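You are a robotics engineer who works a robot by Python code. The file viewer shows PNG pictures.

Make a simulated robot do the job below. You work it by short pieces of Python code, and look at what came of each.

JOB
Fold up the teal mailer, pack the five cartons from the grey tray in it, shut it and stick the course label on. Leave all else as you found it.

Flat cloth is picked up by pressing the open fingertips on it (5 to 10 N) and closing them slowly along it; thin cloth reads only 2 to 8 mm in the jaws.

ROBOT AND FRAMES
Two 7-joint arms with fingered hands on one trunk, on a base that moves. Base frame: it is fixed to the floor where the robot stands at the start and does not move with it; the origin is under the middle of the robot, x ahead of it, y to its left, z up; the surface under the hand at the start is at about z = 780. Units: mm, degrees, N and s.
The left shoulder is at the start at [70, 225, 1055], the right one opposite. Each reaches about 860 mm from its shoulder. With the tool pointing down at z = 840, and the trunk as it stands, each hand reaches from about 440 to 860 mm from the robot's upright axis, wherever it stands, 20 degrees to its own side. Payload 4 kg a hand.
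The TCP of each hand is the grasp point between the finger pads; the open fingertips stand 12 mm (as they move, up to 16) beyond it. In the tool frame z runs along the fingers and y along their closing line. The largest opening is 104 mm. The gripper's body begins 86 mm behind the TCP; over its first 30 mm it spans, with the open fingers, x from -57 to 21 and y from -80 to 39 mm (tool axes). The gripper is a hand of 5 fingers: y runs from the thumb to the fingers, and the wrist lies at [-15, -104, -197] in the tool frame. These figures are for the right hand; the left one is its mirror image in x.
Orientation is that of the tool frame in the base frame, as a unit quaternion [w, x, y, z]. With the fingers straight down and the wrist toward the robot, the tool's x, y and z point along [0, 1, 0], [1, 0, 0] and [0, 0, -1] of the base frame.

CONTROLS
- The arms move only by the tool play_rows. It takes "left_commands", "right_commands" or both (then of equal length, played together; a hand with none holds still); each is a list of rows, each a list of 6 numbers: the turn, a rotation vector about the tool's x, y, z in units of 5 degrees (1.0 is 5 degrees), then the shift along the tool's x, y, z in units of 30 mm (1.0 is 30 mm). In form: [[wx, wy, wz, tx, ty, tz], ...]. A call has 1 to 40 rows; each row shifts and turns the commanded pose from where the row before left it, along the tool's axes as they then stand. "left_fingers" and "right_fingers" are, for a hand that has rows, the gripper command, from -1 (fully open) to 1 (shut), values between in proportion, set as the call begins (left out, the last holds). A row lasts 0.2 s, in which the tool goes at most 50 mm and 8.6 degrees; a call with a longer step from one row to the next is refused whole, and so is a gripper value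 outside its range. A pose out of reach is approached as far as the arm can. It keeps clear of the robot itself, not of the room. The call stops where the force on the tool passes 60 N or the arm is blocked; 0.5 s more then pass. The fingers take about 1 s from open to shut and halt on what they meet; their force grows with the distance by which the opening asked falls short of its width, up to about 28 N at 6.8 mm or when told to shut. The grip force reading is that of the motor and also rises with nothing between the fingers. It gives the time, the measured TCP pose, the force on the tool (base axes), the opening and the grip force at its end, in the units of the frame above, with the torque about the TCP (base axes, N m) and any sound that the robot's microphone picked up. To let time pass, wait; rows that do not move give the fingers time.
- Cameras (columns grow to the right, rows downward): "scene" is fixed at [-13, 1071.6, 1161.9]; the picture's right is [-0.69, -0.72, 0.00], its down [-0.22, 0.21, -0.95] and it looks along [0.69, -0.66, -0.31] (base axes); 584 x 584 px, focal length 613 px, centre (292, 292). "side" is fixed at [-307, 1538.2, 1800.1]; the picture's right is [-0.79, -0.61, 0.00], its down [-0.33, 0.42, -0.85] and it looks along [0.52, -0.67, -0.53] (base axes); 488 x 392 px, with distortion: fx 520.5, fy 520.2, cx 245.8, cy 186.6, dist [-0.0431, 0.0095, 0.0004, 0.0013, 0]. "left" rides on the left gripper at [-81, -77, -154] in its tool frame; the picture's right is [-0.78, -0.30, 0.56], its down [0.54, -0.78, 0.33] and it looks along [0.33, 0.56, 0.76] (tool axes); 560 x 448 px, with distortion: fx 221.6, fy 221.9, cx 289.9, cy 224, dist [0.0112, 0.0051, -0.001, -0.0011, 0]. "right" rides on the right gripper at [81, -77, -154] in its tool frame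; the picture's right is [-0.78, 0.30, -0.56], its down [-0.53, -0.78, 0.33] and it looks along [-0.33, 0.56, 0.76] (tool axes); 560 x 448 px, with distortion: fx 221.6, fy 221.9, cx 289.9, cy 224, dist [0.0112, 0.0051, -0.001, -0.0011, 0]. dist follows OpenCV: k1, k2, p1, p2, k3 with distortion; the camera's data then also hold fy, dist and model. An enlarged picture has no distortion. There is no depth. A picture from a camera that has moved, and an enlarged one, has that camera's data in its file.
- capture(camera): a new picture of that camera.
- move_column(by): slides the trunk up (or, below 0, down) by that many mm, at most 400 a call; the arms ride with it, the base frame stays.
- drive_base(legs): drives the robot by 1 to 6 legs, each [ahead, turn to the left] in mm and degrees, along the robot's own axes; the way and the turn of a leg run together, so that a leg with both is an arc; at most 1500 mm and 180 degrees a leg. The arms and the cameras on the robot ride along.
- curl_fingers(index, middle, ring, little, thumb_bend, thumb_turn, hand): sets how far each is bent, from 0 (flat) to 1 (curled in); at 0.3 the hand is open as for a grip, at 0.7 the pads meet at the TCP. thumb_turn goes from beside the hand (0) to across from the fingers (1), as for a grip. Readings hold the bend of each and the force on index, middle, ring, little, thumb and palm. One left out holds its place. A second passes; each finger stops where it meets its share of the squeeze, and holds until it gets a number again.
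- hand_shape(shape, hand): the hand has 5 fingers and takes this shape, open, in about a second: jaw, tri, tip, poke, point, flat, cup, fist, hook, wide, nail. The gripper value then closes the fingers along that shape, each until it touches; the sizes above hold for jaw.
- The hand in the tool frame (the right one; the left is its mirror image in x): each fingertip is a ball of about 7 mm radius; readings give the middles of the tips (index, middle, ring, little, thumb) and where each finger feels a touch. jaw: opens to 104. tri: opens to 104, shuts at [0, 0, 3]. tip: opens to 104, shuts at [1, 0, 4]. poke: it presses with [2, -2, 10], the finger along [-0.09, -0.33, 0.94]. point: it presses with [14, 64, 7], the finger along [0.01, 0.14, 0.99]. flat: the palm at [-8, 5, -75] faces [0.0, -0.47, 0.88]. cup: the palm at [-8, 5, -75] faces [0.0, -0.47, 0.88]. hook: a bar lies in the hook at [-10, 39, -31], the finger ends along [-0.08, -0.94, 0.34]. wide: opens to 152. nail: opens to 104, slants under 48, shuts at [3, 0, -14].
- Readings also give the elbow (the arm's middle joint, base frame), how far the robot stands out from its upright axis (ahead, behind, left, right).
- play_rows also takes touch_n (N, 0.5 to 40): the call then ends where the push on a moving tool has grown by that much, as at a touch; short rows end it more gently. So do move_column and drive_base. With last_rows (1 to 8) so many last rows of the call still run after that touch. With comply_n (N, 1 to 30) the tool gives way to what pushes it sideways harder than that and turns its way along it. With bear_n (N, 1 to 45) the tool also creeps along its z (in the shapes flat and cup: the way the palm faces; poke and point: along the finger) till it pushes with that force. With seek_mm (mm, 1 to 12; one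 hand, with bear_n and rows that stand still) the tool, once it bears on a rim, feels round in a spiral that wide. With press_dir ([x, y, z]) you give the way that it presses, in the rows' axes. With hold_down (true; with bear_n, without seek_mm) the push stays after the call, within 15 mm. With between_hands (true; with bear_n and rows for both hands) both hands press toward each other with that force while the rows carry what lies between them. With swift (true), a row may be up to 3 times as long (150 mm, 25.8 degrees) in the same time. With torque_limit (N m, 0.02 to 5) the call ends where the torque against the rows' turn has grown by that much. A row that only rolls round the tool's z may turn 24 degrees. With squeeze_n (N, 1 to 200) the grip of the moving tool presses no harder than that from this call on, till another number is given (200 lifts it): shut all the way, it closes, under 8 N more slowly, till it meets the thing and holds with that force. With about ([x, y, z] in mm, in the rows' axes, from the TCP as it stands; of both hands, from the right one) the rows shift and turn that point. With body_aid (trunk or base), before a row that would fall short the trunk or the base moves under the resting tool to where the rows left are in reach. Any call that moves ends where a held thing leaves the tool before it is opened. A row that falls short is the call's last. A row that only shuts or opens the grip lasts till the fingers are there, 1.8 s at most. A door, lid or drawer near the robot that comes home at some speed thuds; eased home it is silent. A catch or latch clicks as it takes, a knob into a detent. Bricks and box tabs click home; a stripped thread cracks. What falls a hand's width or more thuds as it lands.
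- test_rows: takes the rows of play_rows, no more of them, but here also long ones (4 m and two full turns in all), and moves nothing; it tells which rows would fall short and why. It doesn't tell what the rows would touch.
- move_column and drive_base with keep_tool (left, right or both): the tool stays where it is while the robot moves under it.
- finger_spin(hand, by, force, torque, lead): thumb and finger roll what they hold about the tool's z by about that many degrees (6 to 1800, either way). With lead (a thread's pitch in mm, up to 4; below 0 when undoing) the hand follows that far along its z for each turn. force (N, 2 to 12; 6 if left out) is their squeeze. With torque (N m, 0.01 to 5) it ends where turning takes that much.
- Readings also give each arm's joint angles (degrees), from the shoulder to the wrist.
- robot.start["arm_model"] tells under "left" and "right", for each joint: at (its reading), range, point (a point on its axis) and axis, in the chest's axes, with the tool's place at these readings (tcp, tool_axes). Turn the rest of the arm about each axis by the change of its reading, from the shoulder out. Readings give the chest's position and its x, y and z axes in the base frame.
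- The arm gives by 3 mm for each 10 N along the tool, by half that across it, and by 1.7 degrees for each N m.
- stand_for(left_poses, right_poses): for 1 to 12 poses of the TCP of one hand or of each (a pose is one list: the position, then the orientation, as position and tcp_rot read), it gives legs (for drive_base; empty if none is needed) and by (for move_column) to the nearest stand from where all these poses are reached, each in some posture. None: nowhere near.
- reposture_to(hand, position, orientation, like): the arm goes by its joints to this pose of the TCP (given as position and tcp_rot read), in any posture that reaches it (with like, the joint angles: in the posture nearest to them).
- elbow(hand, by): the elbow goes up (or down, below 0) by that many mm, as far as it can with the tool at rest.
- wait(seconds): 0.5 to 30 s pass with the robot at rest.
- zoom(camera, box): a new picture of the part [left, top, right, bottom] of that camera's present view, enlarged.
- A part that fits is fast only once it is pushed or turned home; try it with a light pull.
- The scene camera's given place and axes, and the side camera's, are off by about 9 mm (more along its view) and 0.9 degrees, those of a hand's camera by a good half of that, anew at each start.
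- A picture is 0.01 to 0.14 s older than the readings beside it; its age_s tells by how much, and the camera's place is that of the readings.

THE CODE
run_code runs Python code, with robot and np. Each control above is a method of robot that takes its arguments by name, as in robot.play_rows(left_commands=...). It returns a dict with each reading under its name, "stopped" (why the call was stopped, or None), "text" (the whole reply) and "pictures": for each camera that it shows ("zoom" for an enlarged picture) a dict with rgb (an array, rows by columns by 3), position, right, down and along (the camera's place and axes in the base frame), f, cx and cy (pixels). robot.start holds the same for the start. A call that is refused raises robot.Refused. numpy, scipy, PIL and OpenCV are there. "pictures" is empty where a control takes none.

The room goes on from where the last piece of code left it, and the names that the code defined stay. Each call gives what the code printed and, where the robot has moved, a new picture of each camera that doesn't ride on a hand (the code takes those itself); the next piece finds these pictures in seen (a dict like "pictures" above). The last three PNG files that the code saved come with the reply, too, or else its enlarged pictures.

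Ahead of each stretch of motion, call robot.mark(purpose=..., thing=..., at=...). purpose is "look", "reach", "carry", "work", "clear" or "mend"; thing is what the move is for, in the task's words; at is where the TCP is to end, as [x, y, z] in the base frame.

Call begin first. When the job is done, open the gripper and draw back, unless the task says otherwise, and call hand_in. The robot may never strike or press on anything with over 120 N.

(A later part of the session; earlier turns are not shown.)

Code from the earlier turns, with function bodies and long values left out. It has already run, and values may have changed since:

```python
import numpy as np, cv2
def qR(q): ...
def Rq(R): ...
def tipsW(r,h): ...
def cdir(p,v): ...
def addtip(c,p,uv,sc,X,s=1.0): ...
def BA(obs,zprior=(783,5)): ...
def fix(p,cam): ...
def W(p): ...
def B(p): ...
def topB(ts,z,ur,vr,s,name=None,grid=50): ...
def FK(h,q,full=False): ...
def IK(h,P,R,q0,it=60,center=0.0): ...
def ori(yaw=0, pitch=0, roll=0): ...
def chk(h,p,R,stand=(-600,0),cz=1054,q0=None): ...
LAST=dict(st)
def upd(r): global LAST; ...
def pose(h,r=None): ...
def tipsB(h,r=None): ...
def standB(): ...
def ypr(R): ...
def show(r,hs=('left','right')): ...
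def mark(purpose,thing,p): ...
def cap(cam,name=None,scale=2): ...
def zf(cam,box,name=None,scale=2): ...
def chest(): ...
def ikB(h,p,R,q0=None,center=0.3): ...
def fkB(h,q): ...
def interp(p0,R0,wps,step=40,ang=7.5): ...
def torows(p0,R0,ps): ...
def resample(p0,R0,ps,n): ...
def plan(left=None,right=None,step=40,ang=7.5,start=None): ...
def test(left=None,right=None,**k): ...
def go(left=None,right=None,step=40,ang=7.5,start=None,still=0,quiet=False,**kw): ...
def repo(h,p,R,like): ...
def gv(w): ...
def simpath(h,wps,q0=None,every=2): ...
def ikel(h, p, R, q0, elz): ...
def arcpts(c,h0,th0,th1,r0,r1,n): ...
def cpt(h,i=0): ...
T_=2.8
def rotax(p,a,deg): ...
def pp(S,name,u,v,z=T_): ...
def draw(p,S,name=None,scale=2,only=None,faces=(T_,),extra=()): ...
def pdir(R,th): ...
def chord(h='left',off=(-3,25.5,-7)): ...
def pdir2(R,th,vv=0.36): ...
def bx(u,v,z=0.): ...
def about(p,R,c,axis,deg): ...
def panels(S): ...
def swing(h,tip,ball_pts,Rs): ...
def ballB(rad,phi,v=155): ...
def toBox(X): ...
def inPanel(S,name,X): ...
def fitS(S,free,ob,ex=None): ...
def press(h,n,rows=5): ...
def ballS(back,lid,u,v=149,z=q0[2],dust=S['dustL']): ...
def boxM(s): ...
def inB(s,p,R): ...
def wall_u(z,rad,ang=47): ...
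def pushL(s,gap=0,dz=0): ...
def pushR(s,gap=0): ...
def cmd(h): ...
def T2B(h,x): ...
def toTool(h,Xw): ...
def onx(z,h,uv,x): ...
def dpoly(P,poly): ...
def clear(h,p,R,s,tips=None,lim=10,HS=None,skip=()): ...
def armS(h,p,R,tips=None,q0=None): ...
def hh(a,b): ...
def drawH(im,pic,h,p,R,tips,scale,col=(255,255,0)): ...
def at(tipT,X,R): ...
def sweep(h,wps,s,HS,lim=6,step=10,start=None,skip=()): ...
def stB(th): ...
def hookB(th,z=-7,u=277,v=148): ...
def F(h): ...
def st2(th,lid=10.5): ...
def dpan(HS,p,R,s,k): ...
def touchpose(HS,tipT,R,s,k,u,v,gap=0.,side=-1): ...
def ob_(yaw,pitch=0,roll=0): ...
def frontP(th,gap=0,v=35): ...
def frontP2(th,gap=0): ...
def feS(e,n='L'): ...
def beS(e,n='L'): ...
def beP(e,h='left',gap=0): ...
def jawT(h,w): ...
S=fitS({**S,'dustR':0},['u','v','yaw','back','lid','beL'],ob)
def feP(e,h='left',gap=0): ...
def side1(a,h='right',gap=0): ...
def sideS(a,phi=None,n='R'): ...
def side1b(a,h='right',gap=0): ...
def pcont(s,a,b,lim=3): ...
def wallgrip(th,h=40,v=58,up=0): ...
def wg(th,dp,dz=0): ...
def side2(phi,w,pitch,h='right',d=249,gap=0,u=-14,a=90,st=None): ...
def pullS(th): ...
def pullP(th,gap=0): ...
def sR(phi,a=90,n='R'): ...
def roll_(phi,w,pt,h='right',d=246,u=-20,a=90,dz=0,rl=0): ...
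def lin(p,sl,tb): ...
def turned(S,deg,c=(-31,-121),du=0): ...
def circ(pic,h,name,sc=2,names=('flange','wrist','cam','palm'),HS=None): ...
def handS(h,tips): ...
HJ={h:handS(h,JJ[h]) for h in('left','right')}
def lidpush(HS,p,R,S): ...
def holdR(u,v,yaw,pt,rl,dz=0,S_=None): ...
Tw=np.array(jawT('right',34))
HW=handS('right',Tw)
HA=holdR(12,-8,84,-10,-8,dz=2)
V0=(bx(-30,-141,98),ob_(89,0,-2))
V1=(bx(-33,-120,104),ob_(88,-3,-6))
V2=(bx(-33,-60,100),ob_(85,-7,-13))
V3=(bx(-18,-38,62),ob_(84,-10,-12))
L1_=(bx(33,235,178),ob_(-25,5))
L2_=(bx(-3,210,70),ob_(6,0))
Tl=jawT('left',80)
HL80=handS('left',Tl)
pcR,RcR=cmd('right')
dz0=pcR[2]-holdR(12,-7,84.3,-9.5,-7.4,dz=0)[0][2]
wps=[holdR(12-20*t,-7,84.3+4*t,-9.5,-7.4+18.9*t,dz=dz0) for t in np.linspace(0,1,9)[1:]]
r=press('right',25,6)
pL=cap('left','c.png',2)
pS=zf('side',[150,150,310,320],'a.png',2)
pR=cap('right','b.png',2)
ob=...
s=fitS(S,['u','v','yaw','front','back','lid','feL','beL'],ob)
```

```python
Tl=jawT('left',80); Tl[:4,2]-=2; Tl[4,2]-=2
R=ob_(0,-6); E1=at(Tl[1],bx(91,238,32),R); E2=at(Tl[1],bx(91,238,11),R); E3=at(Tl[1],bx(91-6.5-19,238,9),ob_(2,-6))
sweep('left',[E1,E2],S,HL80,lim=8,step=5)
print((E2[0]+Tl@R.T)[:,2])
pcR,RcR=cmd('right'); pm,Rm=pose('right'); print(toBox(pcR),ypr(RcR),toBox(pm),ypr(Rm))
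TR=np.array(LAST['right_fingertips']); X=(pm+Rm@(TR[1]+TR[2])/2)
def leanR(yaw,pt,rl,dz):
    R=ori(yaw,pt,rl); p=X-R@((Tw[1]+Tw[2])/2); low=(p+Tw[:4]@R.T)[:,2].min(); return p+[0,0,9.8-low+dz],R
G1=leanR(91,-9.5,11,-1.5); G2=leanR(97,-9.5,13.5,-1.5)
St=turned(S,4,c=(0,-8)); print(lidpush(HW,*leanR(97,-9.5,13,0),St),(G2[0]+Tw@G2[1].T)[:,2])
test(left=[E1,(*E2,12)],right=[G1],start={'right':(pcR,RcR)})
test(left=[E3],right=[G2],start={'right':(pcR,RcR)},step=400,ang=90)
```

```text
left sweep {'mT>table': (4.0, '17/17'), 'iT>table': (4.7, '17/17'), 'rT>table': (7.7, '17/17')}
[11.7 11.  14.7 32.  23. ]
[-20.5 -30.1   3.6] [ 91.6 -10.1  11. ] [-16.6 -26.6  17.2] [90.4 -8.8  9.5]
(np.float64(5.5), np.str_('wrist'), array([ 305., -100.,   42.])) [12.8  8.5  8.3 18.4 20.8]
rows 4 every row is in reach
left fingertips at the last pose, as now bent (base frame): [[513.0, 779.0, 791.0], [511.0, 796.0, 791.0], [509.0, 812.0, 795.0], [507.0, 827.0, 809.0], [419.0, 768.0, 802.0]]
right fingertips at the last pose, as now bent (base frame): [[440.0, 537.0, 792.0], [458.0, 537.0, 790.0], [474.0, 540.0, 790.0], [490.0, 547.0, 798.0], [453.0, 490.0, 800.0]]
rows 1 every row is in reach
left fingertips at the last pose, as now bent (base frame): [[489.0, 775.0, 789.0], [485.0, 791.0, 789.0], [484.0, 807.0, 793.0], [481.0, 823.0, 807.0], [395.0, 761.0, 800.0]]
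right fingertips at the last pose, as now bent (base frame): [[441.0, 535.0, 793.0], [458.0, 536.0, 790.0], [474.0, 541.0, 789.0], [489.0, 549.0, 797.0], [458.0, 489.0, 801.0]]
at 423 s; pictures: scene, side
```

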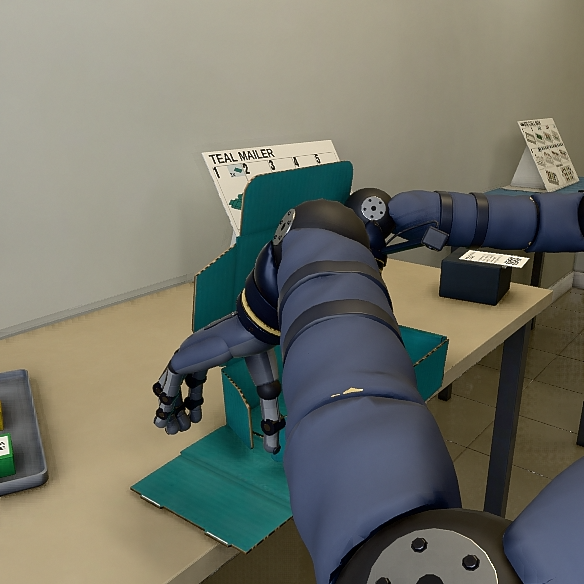

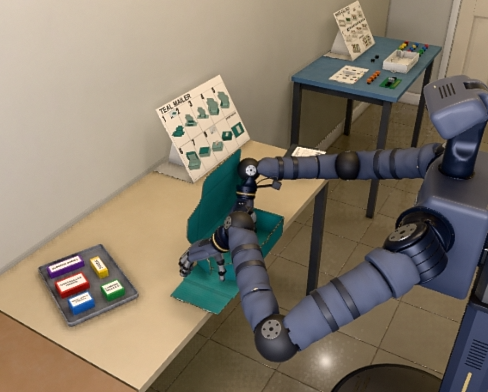

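```python
G2=leanR(98,-9.5,14,-1.5)
mark('reach','left side flap of the mailer',E2[0])
go(left=[E1,(*E2,12)],right=[G1],start={'right':(pcR,RcR)})
mark('carry','teal mailer',E3[0])
E3=at(Tl[1],bx(91-6.5-19,238,11),ob_(2,-6))
go(left=[(E2[0]+(E3[0]-E2[0])*0.02,E2[1]),(E2[0]+(E3[0]-E2[0])*0.08,E2[1]),(*E3,5)],right=[G2],start={'left':E2,'right':G1},bear_n=4)
print(np.round([toBox(x) for x in tipsB('left')],1))
pL=cap('left','c.png',2); pS=zf('side',[150,150,310,320],'a.png',2); pR=cap('right','b.png',2)
```

```text
t 425.1 stopped: None | stand [-722.4    4.5    0.7] cz 1116.4
  left p [-95.  273.4  20. ] ypr [ 3.1 -6.   0.1] F [-0.2  0.   0.1] w 81.0 ff [0.0, 0.0, 0.0, 0.0, 0.0, 0.1] q [ 54.  42. -55.  87.  44. -73.  39.] el [-444.  440.  197.]
  right p [-143.7   17.4   22.2] ypr [90.6 -9.2 10.9] F [-1.4  0.5  5.4] w 35.8 ff [0.0, 4.7, 0.0, 0.0, 0.0, 0.0] q [ 68.   7. -65.  51.  87. -82. -48.] el [-341. -240.  224.]
  > right_touch: [-, [-16.0, 26.8, 12.4], -, -, -]
  > left joints allow a turn about the tool's z of: [100.0, -120.0]
  > right joints allow a turn about the tool's z of: [160.0, -20.0]
t 427.0 stopped: None | stand [-722.4    4.5    0.7] cz 1116.4
  left p [-120.4  269.8   15.4] ypr [ 4.6 -5.9  0. ] F [1.6 0.8 3.3] w 79.7 ff [1.3, 2.3, 0.0, 0.0, 0.0, 0.1] q [ 52.  45. -54.  93.  43. -74.  44.] el [-462.  455.  195.]
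  right p [-142.2   12.7   22.6] ypr [97.4 -9.4 14. ] F [ 1.1 -0.1  4.4] w 34.2 ff [0.1, 0.8, 3.4, 0.1, 0.0, 0.0] q [ 71.   2. -65.  39.  89. -88. -59.] el [-338. -209.  237.]
  > left_touch: [[-6.3, 45.5, 8.8], [7.8, 47.5, 11.1], -, -, -]
  > right_touch: [-, [-15.1, 21.5, 10.9], [-32.0, 22.8, 7.9], -, -]
  > left joints allow a turn about the tool's z of: [120.0, -130.0]
  > right joints allow a turn about the tool's z of: [160.0, -10.0]
[[ 68.9 219.9   6.8]
 [ 66.5 237.3   7.8]
 [ 68.1 253.4  10.9]
 [ 68.  268.6  24.5]
 [-26.6 223.5  17.2]]
at 427 s; pictures: scene, side, c.png, a.png, b.png
```

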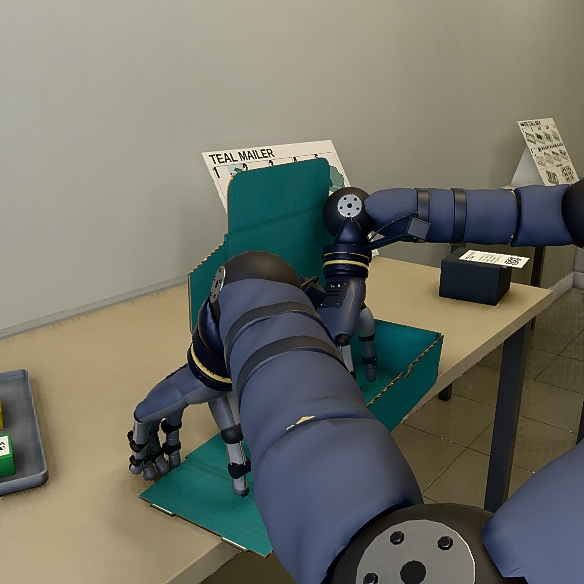

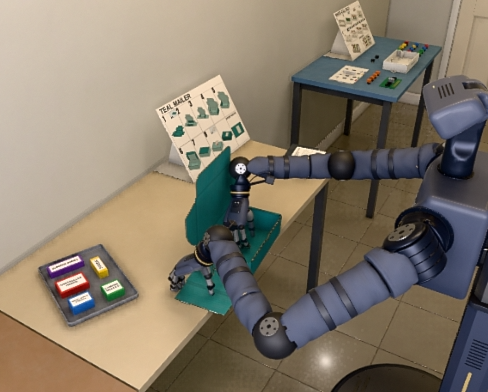

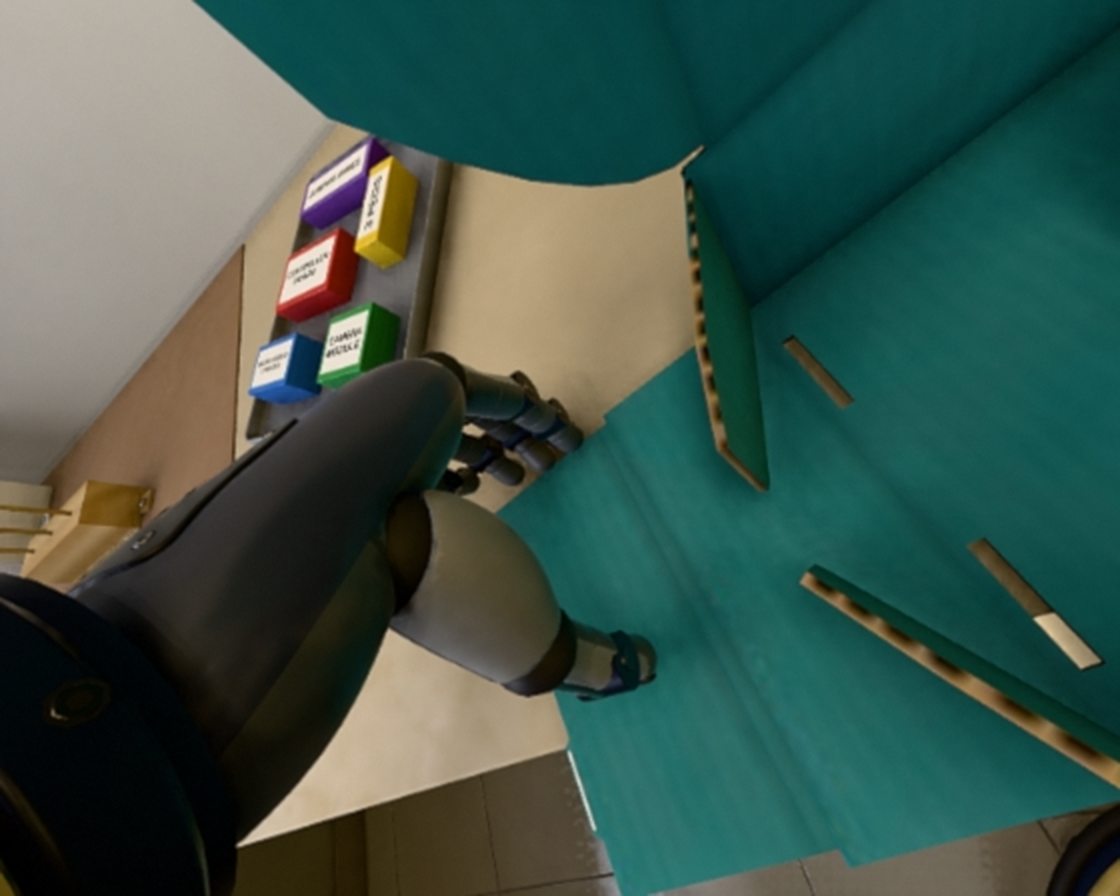

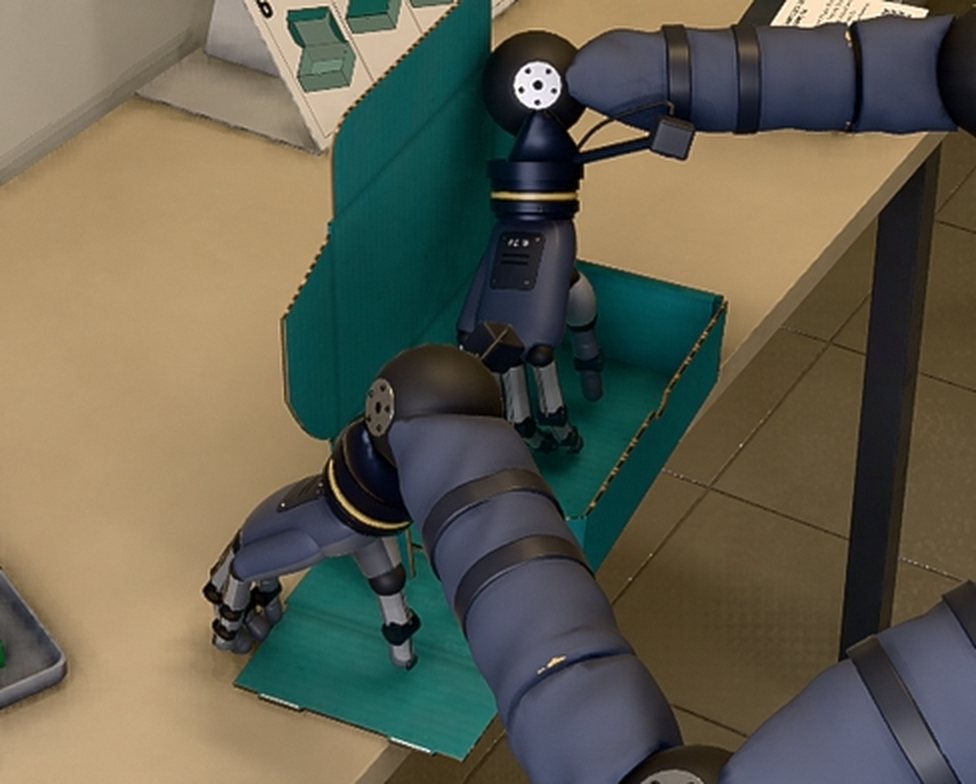

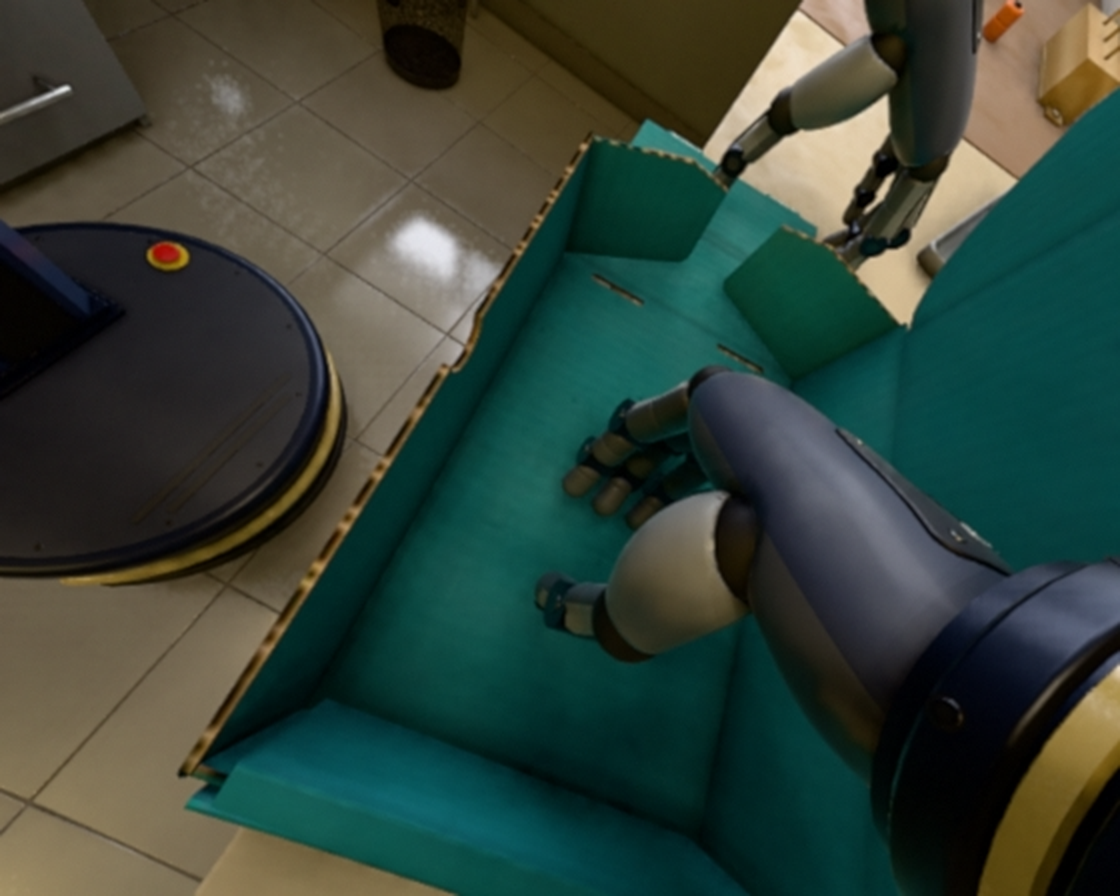

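```python
PT3=pL; PT3z=zf('left',[95,55,285,210])
ob=[(pL,2,(605,414),'outL',82.7,197),(pL,2,(849,866),'outL',-82.7,197),(pS,2,(233,683),'inL',75.5,273),(pS,2,(462,760),'inL',-75.5,273),
    (pL,2,(329,118),'dustL',222,176.5,T_),(pR,2,(181,772),'front',-152.5,-123,0),(pR,2,(592,134),'front',-152.5,123,0),(pR,2,(645,120),'inL',-75.5,273),(pR,2,(908,326),'back',152.2,123,T_),
    (pL,2,(806,575),'feL',-134.5,200,1.4),(pL,2,(720,447),'beL',134.2,200,1.4),(pL,2,(764,488),'beL',88.2,200,1.4),(pR,2,(725,189),'feL',-134.5,200,1.4),(pR,2,(783,228),'beL',134.2,200,1.4),(pS,2,(281,317),'dustL',283,176.5,1.4)]
s=fitS(S,['u','v','yaw','front','back','lid','feL','beL'],ob); S.update(s); draw(pL,S,'c.png')
print(lidpush(handS('right',LAST['right_fingertips']),*pose('right'),S),'corner',bx(-75.5,273))
def earang(HSl,p,R,k):
    return next((e for e in range(55,150) if all(dpan(HSl,p,R,{**S,k:e2},k)[0]>0 for e2 in range(e,150,4))),None)
for u,yaw in [(0,6),(0,8),(-2,8)]:
    print(u,yaw,[(v,earang(HL80,bx(u,v,52),ob_(yaw,0),'feL'),earang(HL80,bx(u,v,52),ob_(yaw,0),'beL')) for v in (170,160,130,110,100,95)])
p,R=bx(0,98,52),ob_(7,0); print(clear('left',p,R,{**S,'feL':137,'beL':137},HS=HL80,lim=10), hh(armS('left',p,R,Tl),armS('right',*pose('right'))))
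for a in (0,10,25):
    p,R=side1(a,'left',0); print('  ',a,p.round(1),ypr(R),clear('left',p,R,sideS(a,None,'L'),HS=HJ['left'],lim=8))
```

```text
{'u': -127.26, 'v': 43.26, 'yaw': 6.87, 'front': 85.81, 'back': 84.36, 'lid': 6.78, 'feL': 61.96, 'beL': 63.86} res [1.2 1.3 1.3 1.6 1.5 1.4 1.4 1.8 1.3 1.1 0.6 0.5 1.4 1.2 0.9] []
(np.float64(7.0), np.str_('wrist'), array([ 306., -100.,   42.])) corner [-234.9  305.3    0. ]
0 6 [(170, 56, 55), (160, 66, 58), (130, 103, 99), (110, 130, 127), (100, 140, 138), (95, 143, 142)]
0 8 [(170, 57, 55), (160, 68, 56), (130, 105, 96), (110, 132, 125), (100, 141, 136), (95, 144, 140)]
-2 8 [(170, 57, 55), (160, 67, 58), (130, 106, 96), (110, 133, 124), (100, 143, 134), (95, 146, 138)]
{'tT>feL': -3.5, 't2>feL': -1.9, 'i2>beL': -0.8, 'i3>beL': -0.7, 'iT>beL': 2.4, 'm2>beL': 8.8, 'm3>beL': 9.7} (37, 'cam', 'cam')
   0 [-258.3  332.7  -69.4] [-70.1  40.    0. ] {'m2>inL': 0.0, 'm1>inL': 2.5, 'r2>inL': 4.6}
   10 [-256.9  337.7  -20.1] [-71.6  38.    0. ] {'m2>inL': 0.0, 'm3>inL': 3.3, 'r2>inL': 4.0, 'r3>inL': 4.3}
   25 [-241.5  332.2   25.2] [-74.4  31.5   0. ] {'m2>inL': 0.0, 'm3>inL': 1.7, 'r2>inL': 4.1, 'r3>inL': 4.1, 'i2>inL': 6.6, 'i3>inL': 6.6}
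at 427 s; pictures: c.png
```

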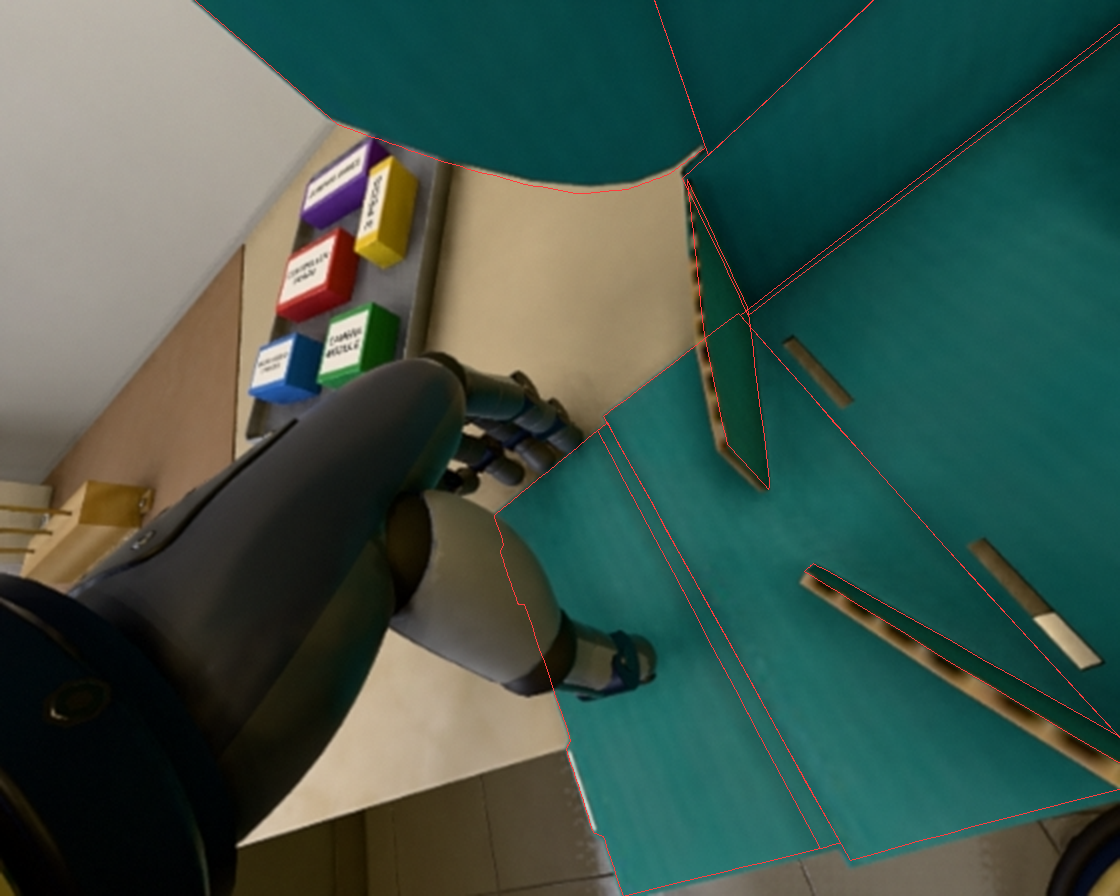

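```python
pcL,RcL=cmd('left')
A0=(pose('left')[0]+bx(3,0,20)-bx(0,0,0),ob_(-1,-4)); A1=(bx(12,205,48),ob_(4,-1)); A2=(bx(0,172,52),ob_(6,0)); A3=(bx(0,101,52),ob_(6,0))
sweep('left',[A0,A1,A2],S,HL80,lim=8,step=5,skip=('iT','mT','rT'))
s70={**S,'feL':72,'beL':72}
C0=side1(0,'left',3); off=lambda du,dv,dz: bx(du,dv,dz)-bx(0,0,0)
B1=(bx(-4,180,54),ob_(4,0)); B2=(bx(-45,262,58),ob_(-25,10)); B3=(bx(-100,330,22),ob_(-55,26)); B4=(C0[0]+off(-14,52,35),ob_(-72,37)); B5=(C0[0]+off(-6,42,-2),C0[1])
sweep('left',[B2,B3,B4,B5,C0],s70,HJ['left'],lim=9,step=5,start=B1)
LIFT=[side1(a,'left',0) for a in (2,4,7,10,14,18,22,26,30)]
print([toBox(p).round() for p,R in LIFT])
test(left=[A0,A1,A2,(*A3,14),(*B1,30),B2,B3,B4,B5,(*C0,15)],start={'left':(pcL,RcL)})
test(left=[(B2[0],B2[1]),B3,B4,B5,C0]+LIFT,start={'left':(pcL,RcL)},step=100,ang=8)
```

```text
left sweep {'m3>inL': (7.6, '1/20'), 't2>feL': (7.9, '20/20'), 'i3>inL': (8.0, '1/20')}
left sweep {'m2>inL': (3.0, '69/69'), 'm1>inL': (3.2, '69/69'), 'r2>inL': (7.8, '69/69'), 'lT>table': (8.2, '69/69')}
[array([-95., 305., -58.]), array([-95., 307., -49.]), array([-94., 308., -35.]), array([-94., 308., -20.]), array([-90., 306.,  -6.]), array([-86., 304.,   5.]), array([-82., 303.,  17.]), array([-78., 300.,  28.]), array([-73., 297.,  38.])]
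rows 29 every row is in reach
left fingertips at the last pose, as now bent (base frame): [[311.0, 778.0, 734.0], [325.0, 787.0, 734.0], [339.0, 795.0, 737.0], [349.0, 811.0, 747.0], [282.0, 847.0, 673.0]]
rows 23 every row is in reach
left fingertips at the last pose, as now bent (base frame): [[331.0, 771.0, 837.0], [346.0, 779.0, 838.0], [361.0, 785.0, 841.0], [373.0, 798.0, 853.0], [306.0, 852.0, 792.0]]
at 427 s; pictures: scene, side
```

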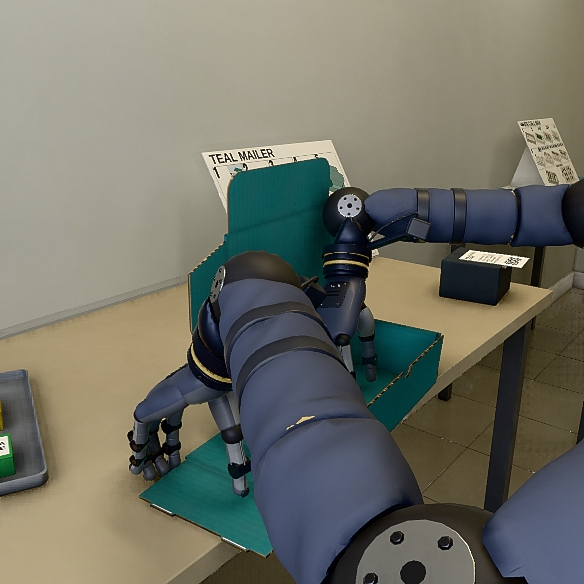

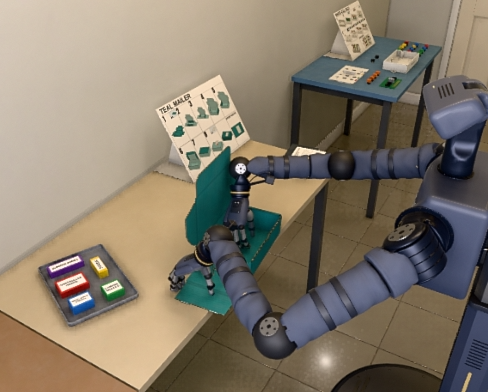

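```python
mark('work','floor of the mailer',pose('right')[0]-[0,0,5])
r=press('right',25,5)
mark('work','left ears of the mailer',A3[0])
go(left=[A0,A1,A2,(*A3,13)],start={'left':(pcL,RcL)}); show(LAST|{'text':''},['right'])
pL=cap('left','c.png',2); pS=zf('side',[150,150,310,320],'a.png',2); pR=cap('right','b.png',2)
```

```text
t 428.5 stopped: None | stand [-722.4    4.5    0.7] cz 1117.3
  right p [-143.    14.5   20.6] ypr [97.1 -8.3 12.5] F [ 4.4  0.  25.6] w 34.0 ff [0.0, 8.5, 16.9, 0.1, 0.0, 0.0] q [ 70.   3. -64.  41.  89. -86. -59.] el [-339. -213.  232.]
  > left_mean force: [1.71, -0.17, 2.71]
  > left_touch: [[-6.5, 46.7, 8.9], [11.6, 45.2, 10.2], -, -, -]
  > right_mean force: [3.28, 1.12, 18.77]
  > right_touch: [-, [-15.1, 19.9, 10.0], [-31.2, 20.9, 6.9], -, -]
  > right joints allow a turn about the tool's z of: [160.0, -10.0]
t 431.6 stopped: None | stand [-722.4    4.5    0.7] cz 1116.6
  left p [-139.6  143.9   50.6] ypr [12.8  0.1  0.1] F [-0.6  0.6  0.4] w 77.8 ff [1.0, 0.1, 0.1, 0.0, 0.7, 0.1] q [ 54.  30. -59. 102.  27. -92.  66.] el [-416.  382.  173.]
  > left_touch: [[-13.1, 53.5, -13.1], -, -, -, [-5.6, -56.9, -18.6]]
  > right_touch: [-, [-16.4, 22.6, 11.8], [-31.0, 23.9, 7.9], -, -]
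  > left joints allow a turn about the tool's z of: [210.0, -120.0]
t 431.6 stopped: None | stand [-722.4    4.5    0.7] cz 1116.6
  right p [-141.4   11.7   22. ] ypr [96.8 -8.3 12.5] F [ 2.1 -5.5 28.2] w 33.9 ff [0.0, 14.1, 13.9, 0.0, 0.1, 0.0] q [ 70.   3. -64.  42.  89. -86. -58.] el [-338. -214.  233.]
at 432 s; pictures: scene, side, c.png, a.png, b.png
```

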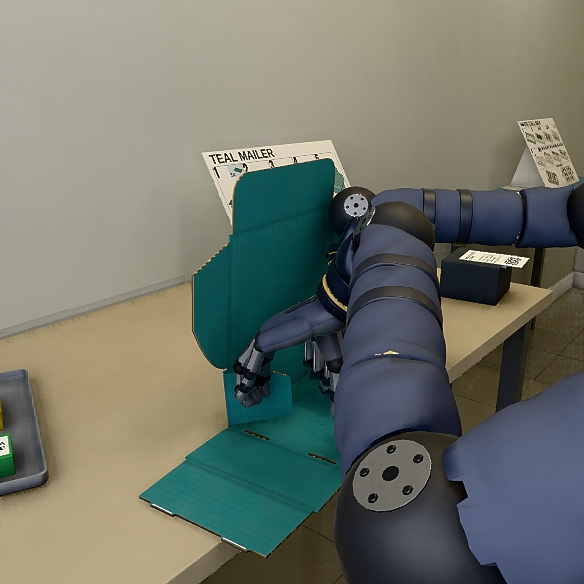

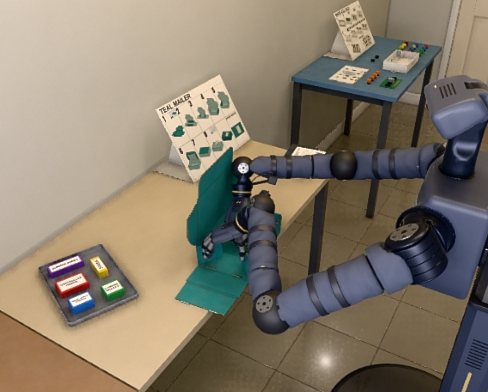

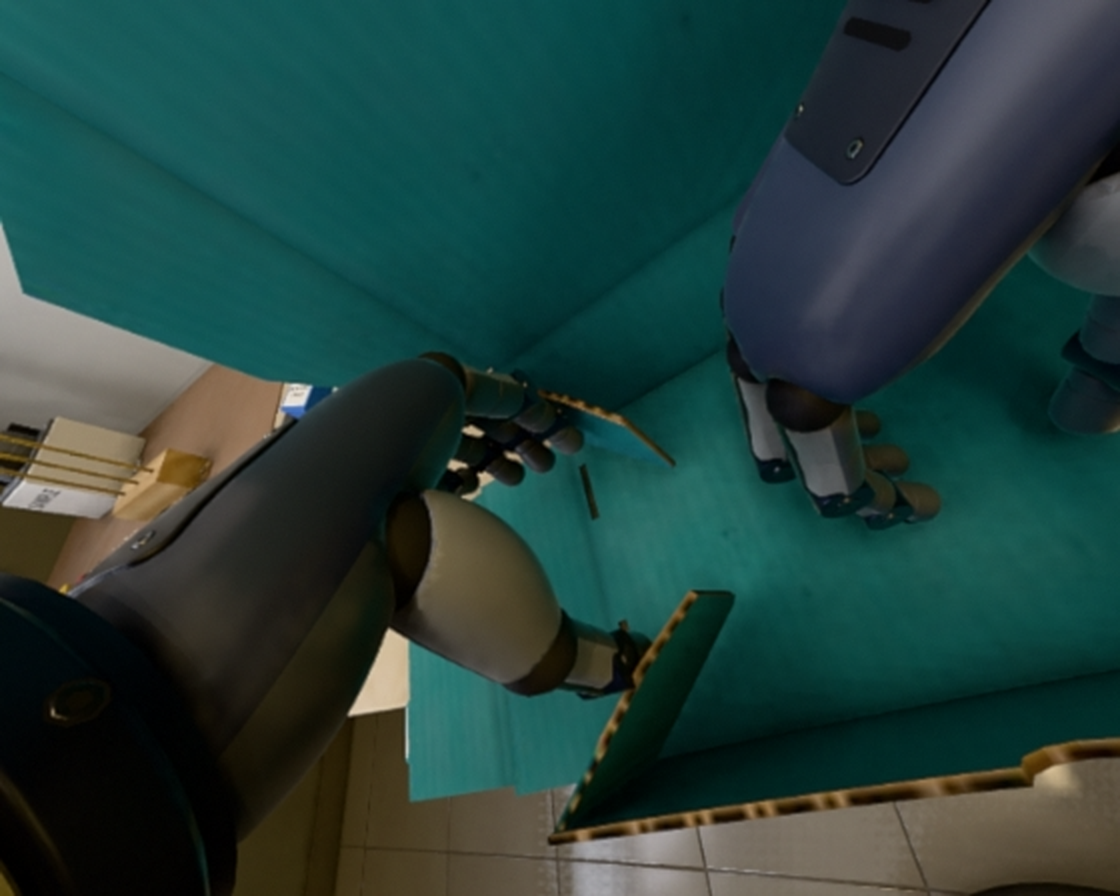

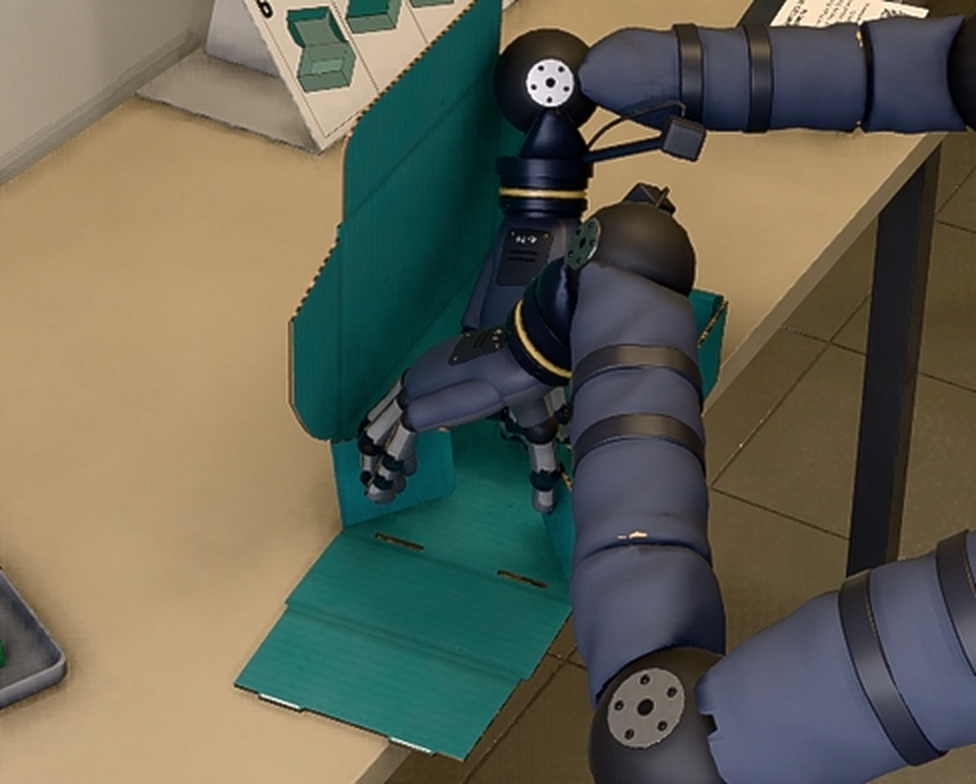

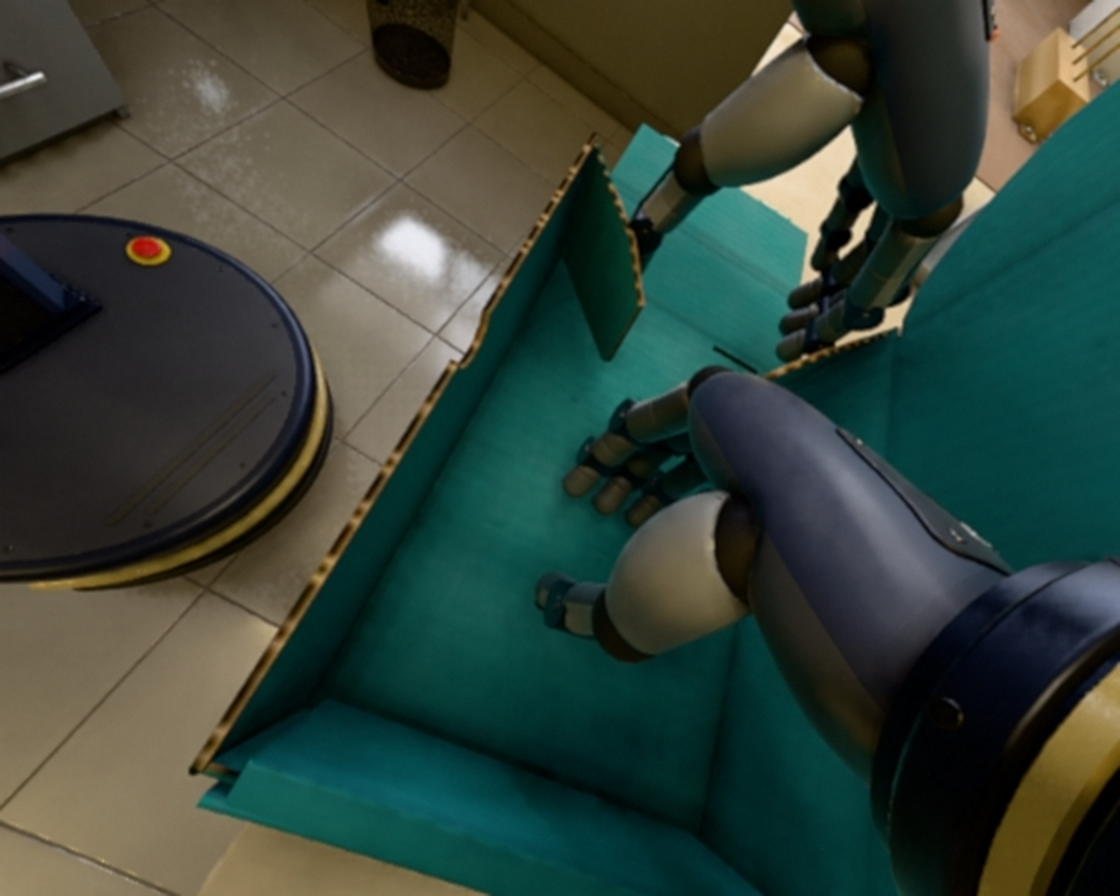

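```python
ob=[(pS,2,(234,684),'inL',75.5,273),(pS,2,(463,760),'inL',-75.5,273),(pL,2,(411,800),'inL',-75.5,273),(pL,2,(552,838),'front',-152.5,123,1.4),
    (pL,2,(22,291),'dustL',283,176.5,T_),(pR,2,(191,770),'front',-152.5,-123,0),(pR,2,(594,134),'front',-152.5,123,0),(pR,2,(643,124),'inL',-75.5,273),(pR,2,(901,330),'back',152.2,123,T_),
    (pL,2,(694,592),'feL',-134.5,200,1.4),(pL,2,(733,593),'feL',-88.5,200,1.4),(pL,2,(675,465),'beL',88.2,200,1.4),(pL,2,(621,417),'beL',134.2,200,1.4),(pR,2,(643,302),'feL',-134.5,200,1.4),(pR,2,(608,360),'feL',-88.5,200,1.4),(pS,2,(290,321),'dustL',283,176.5,1.4)]
s=fitS({**S,'feL':130,'beL':130},['u','v','yaw','front','back','lid','feL','beL'],ob)
```

```text
{'u': -127.56, 'v': 43.94, 'yaw': 6.8, 'front': 86.28, 'back': 82.74, 'lid': 11.75, 'feL': 139.81, 'beL': 137.03} res [1.2 1.1 1.7 0.9 3.7 1.3 1.6 1.2 0.9 0.5 0.7 1.  0.9 0.7 0.4 1.2] []
at 432 s; pictures: none, as the robot has not moved
```

```python
S.update(u=s['u'],v=s['v'],yaw=s['yaw'],front=85,back=83,lid=11.5,feL=72,beL=72)
C0=side1(0,'left',3); B4=(C0[0]+off(-14,52,35),ob_(-72,37)); B5=(C0[0]+off(-6,42,-2),C0[1]); LIFT=[side1(a,'left',0) for a in (2,4,7,10,13,16,20,24,28)]
mark('reach','left side flap of the mailer',C0[0])
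go(left=[(bx(-2,160,53),ob_(5,0))],start={'left':A3},step=30,quiet=True)
go(left=[B2,B3,B4,B5,(*C0,15)],start={'left':(bx(-2,160,53),ob_(5,0))},step=48,ang=8.4,left_fingers=-1)
p0=cap('right'); p1=cap('left','b.png')
if LAST.get('stopped') is None and np.linalg.norm(LAST['left_wrist_force'])<4:
    mark('work','left side flap of the mailer',LIFT[-1][0])
    go(left=LIFT,start={'left':C0}); show(LAST|{'text':''},['right'])
pL=cap('left','c.png',2); pS=zf('side',[150,150,310,320],'a.png',2); pR=cap('right','b.png',2)
```

```text
t 436.5 stopped: None | stand [-722.4    4.5    0.7] cz 1116.1
  left p [-256.4  334.4  -74. ] ypr [-70.3  40.    0.3] F [ 0.1 -0.  -0.4] w 101.9 ff [0.0, 0.1, 0.1, 0.1, 0.0, 0.0] q [  14.   52.  -26.   64.  140.  -73. -109.] el [-593.  486.  136.]
  > right_touch: [-, [-15.0, 21.4, 10.7], [-31.4, 24.5, 8.0], -, -]
  > left joints allow a turn about the tool's z of: [90.0, -80.0]
t 438.7 stopped: None | stand [-722.4    4.5    0.7] cz 1116.7
  left p [-236.8  333.    33.4] ypr [-75.3  29.9   0.6] F [-0.5  0.6 -2.3] w 99.0 ff [0.0, 1.8, 0.0, 0.0, 0.1, 0.0] q [ 24.  62. -29.  80. 133. -70. -89.] el [-578.  518.  193.]
  > left_touch: [-, [9.4, 73.1, -16.7], -, -, -]
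  > right_touch: [-, [-15.3, 21.8, 12.5], [-30.6, 24.9, 8.5], -, -]
  > left joints allow a turn about the tool's z of: [110.0, -50.0]
t 438.7 stopped: None | stand [-722.4    4.5    0.7] cz 1116.7
  right p [-141.2   12.8   20.8] ypr [97.1 -8.3 12.4] F [ 1.6 -3.6 27. ] w 33.7 ff [0.0, 6.3, 20.4, 0.0, 0.0, 0.1] q [ 70.   3. -64.  42.  89. -86. -59.] el [-338. -214.  233.]
at 439 s; pictures: scene, side, c.png, a.png, b.png
```

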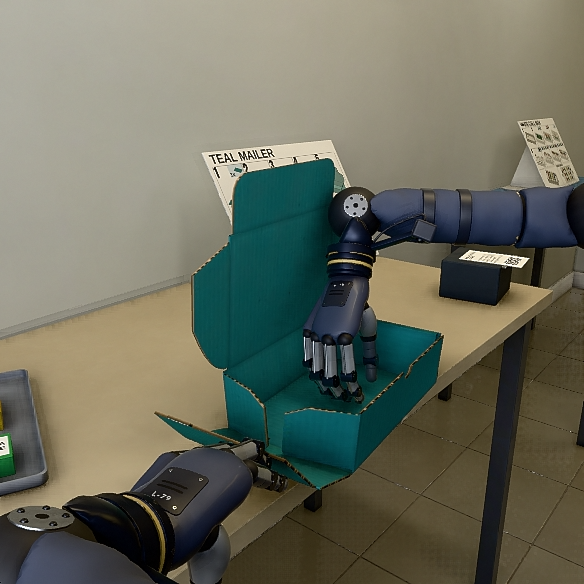

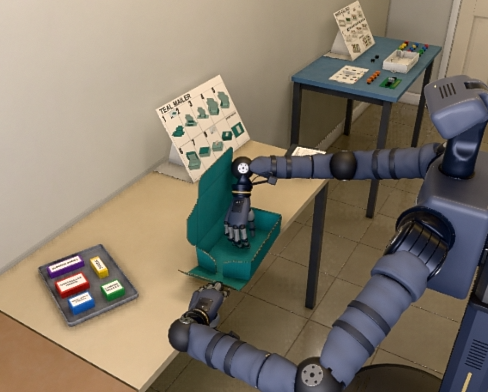

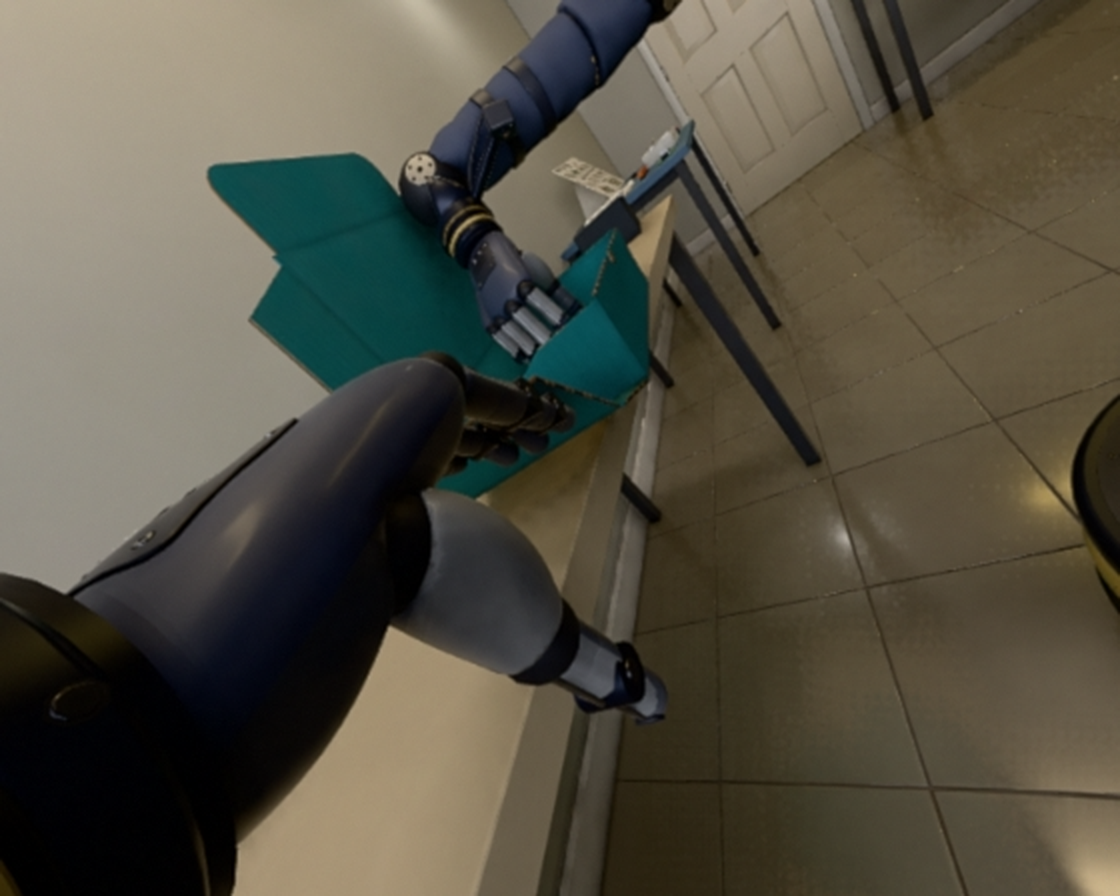

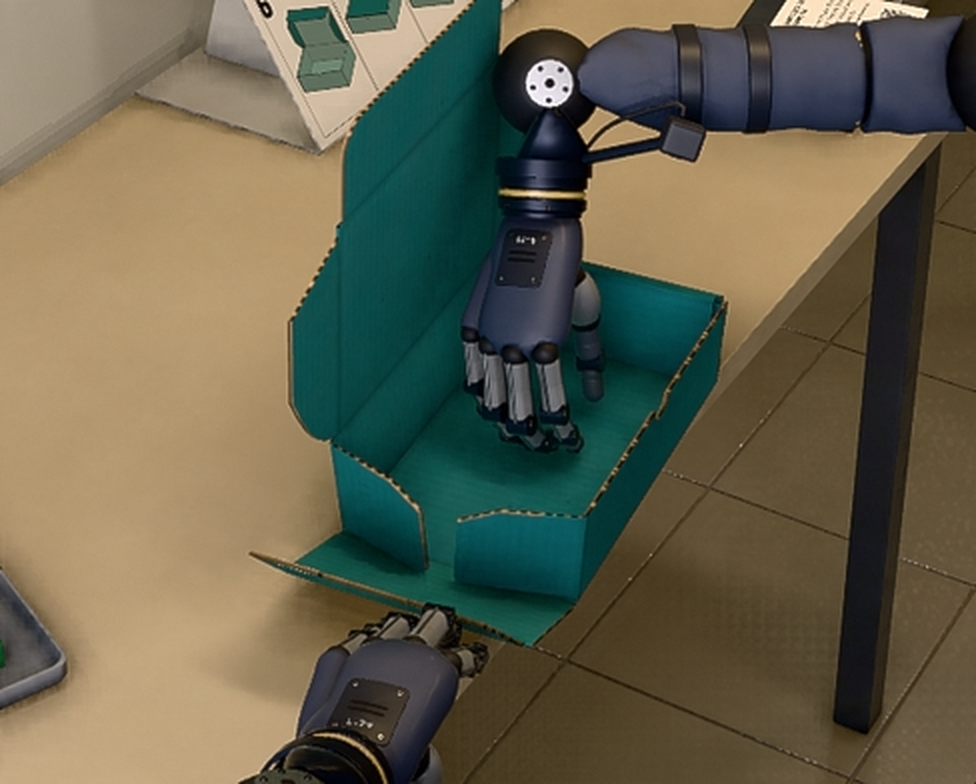

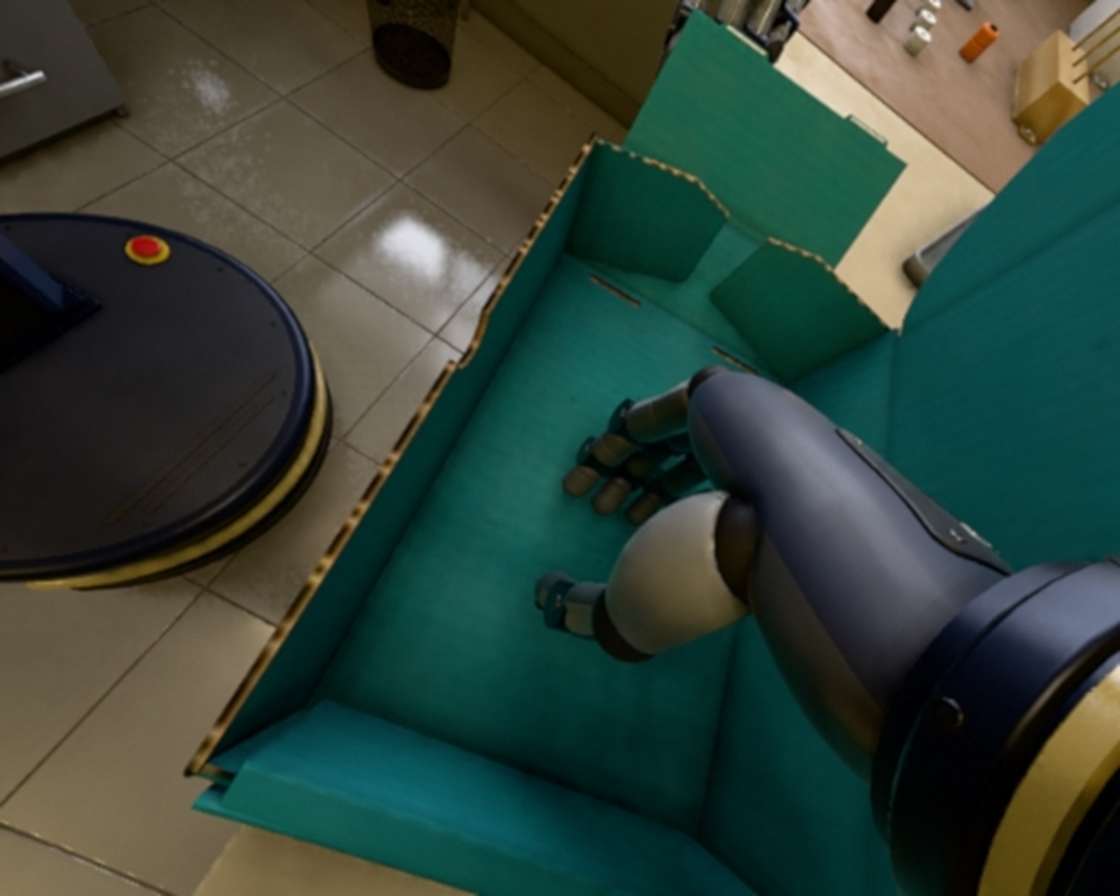

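```python
ob=[(pS,2,(251,553),'inL',75.5,273),(pS,2,(529,647),'outL',-82.7,197),(pS,2,(575,603),'outL',-82.7,125.5),(pL,2,(531,377),'inL',-75.5,273),(pL,2,(623,403),'outL',-82.7,197,1.4),(pL,2,(648,378),'outL',-82.7,125.5,1.4),
    (pR,2,(696,10),'inL',-75.5,273),(pR,2,(906,163),'inL',75.5,273),(pR,2,(186,773),'front',-152.5,-123,0),(pR,2,(594,134),'front',-152.5,123,0),(pR,2,(901,330),'back',152.2,123,T_),
    (pR,2,(728,215),'feL',-134.5,200,1.4),(pR,2,(686,281),'feL',-88.5,200,1.4),(pR,2,(770,240),'beL',134.2,200,1.4),(pR,2,(711,296),'beL',88.2,200,1.4),(pS,2,(459,521),'feL',-134.5,200,1.4),(pS,2,(419,507),'beL',134.2,200,1.4),(pS,2,(290,321),'dustL',283,176.5,1.4),(pL,2,(250,320),'dustL',283,176.5,1.4)]
s=fitS({**S,'outL':25,'stL':8,'inL':7},['u','v','yaw','front','back','lid','feL','beL','outL','inL'],ob); draw(pS,s,'a.png'); draw(pR,s,'b.png')
print(pcont(s,'feL','outL'),pcont(s,'beL','outL'))
```

```text
{'u': -127.56, 'v': 44.41, 'yaw': 6.8, 'front': 85.71, 'back': 84.5, 'lid': 9.8, 'feL': 73.14, 'beL': 73.76, 'outL': 18.81, 'inL': 22.67} res [1.  2.3 1.1 2.5 2.  1.2 0.7 1.8 1.2 1.2 1.4 1.3 1.2 0.5 1.9 1.5 1.3 1.  1.5] []
('feL', 'outL', 0.4, array([-85. , 196.5,   0. ])) ('beL', 'outL', 1.9, array([ 84.7, 196.5,   0. ]))
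at 439 s; pictures: a.png, b.png
```

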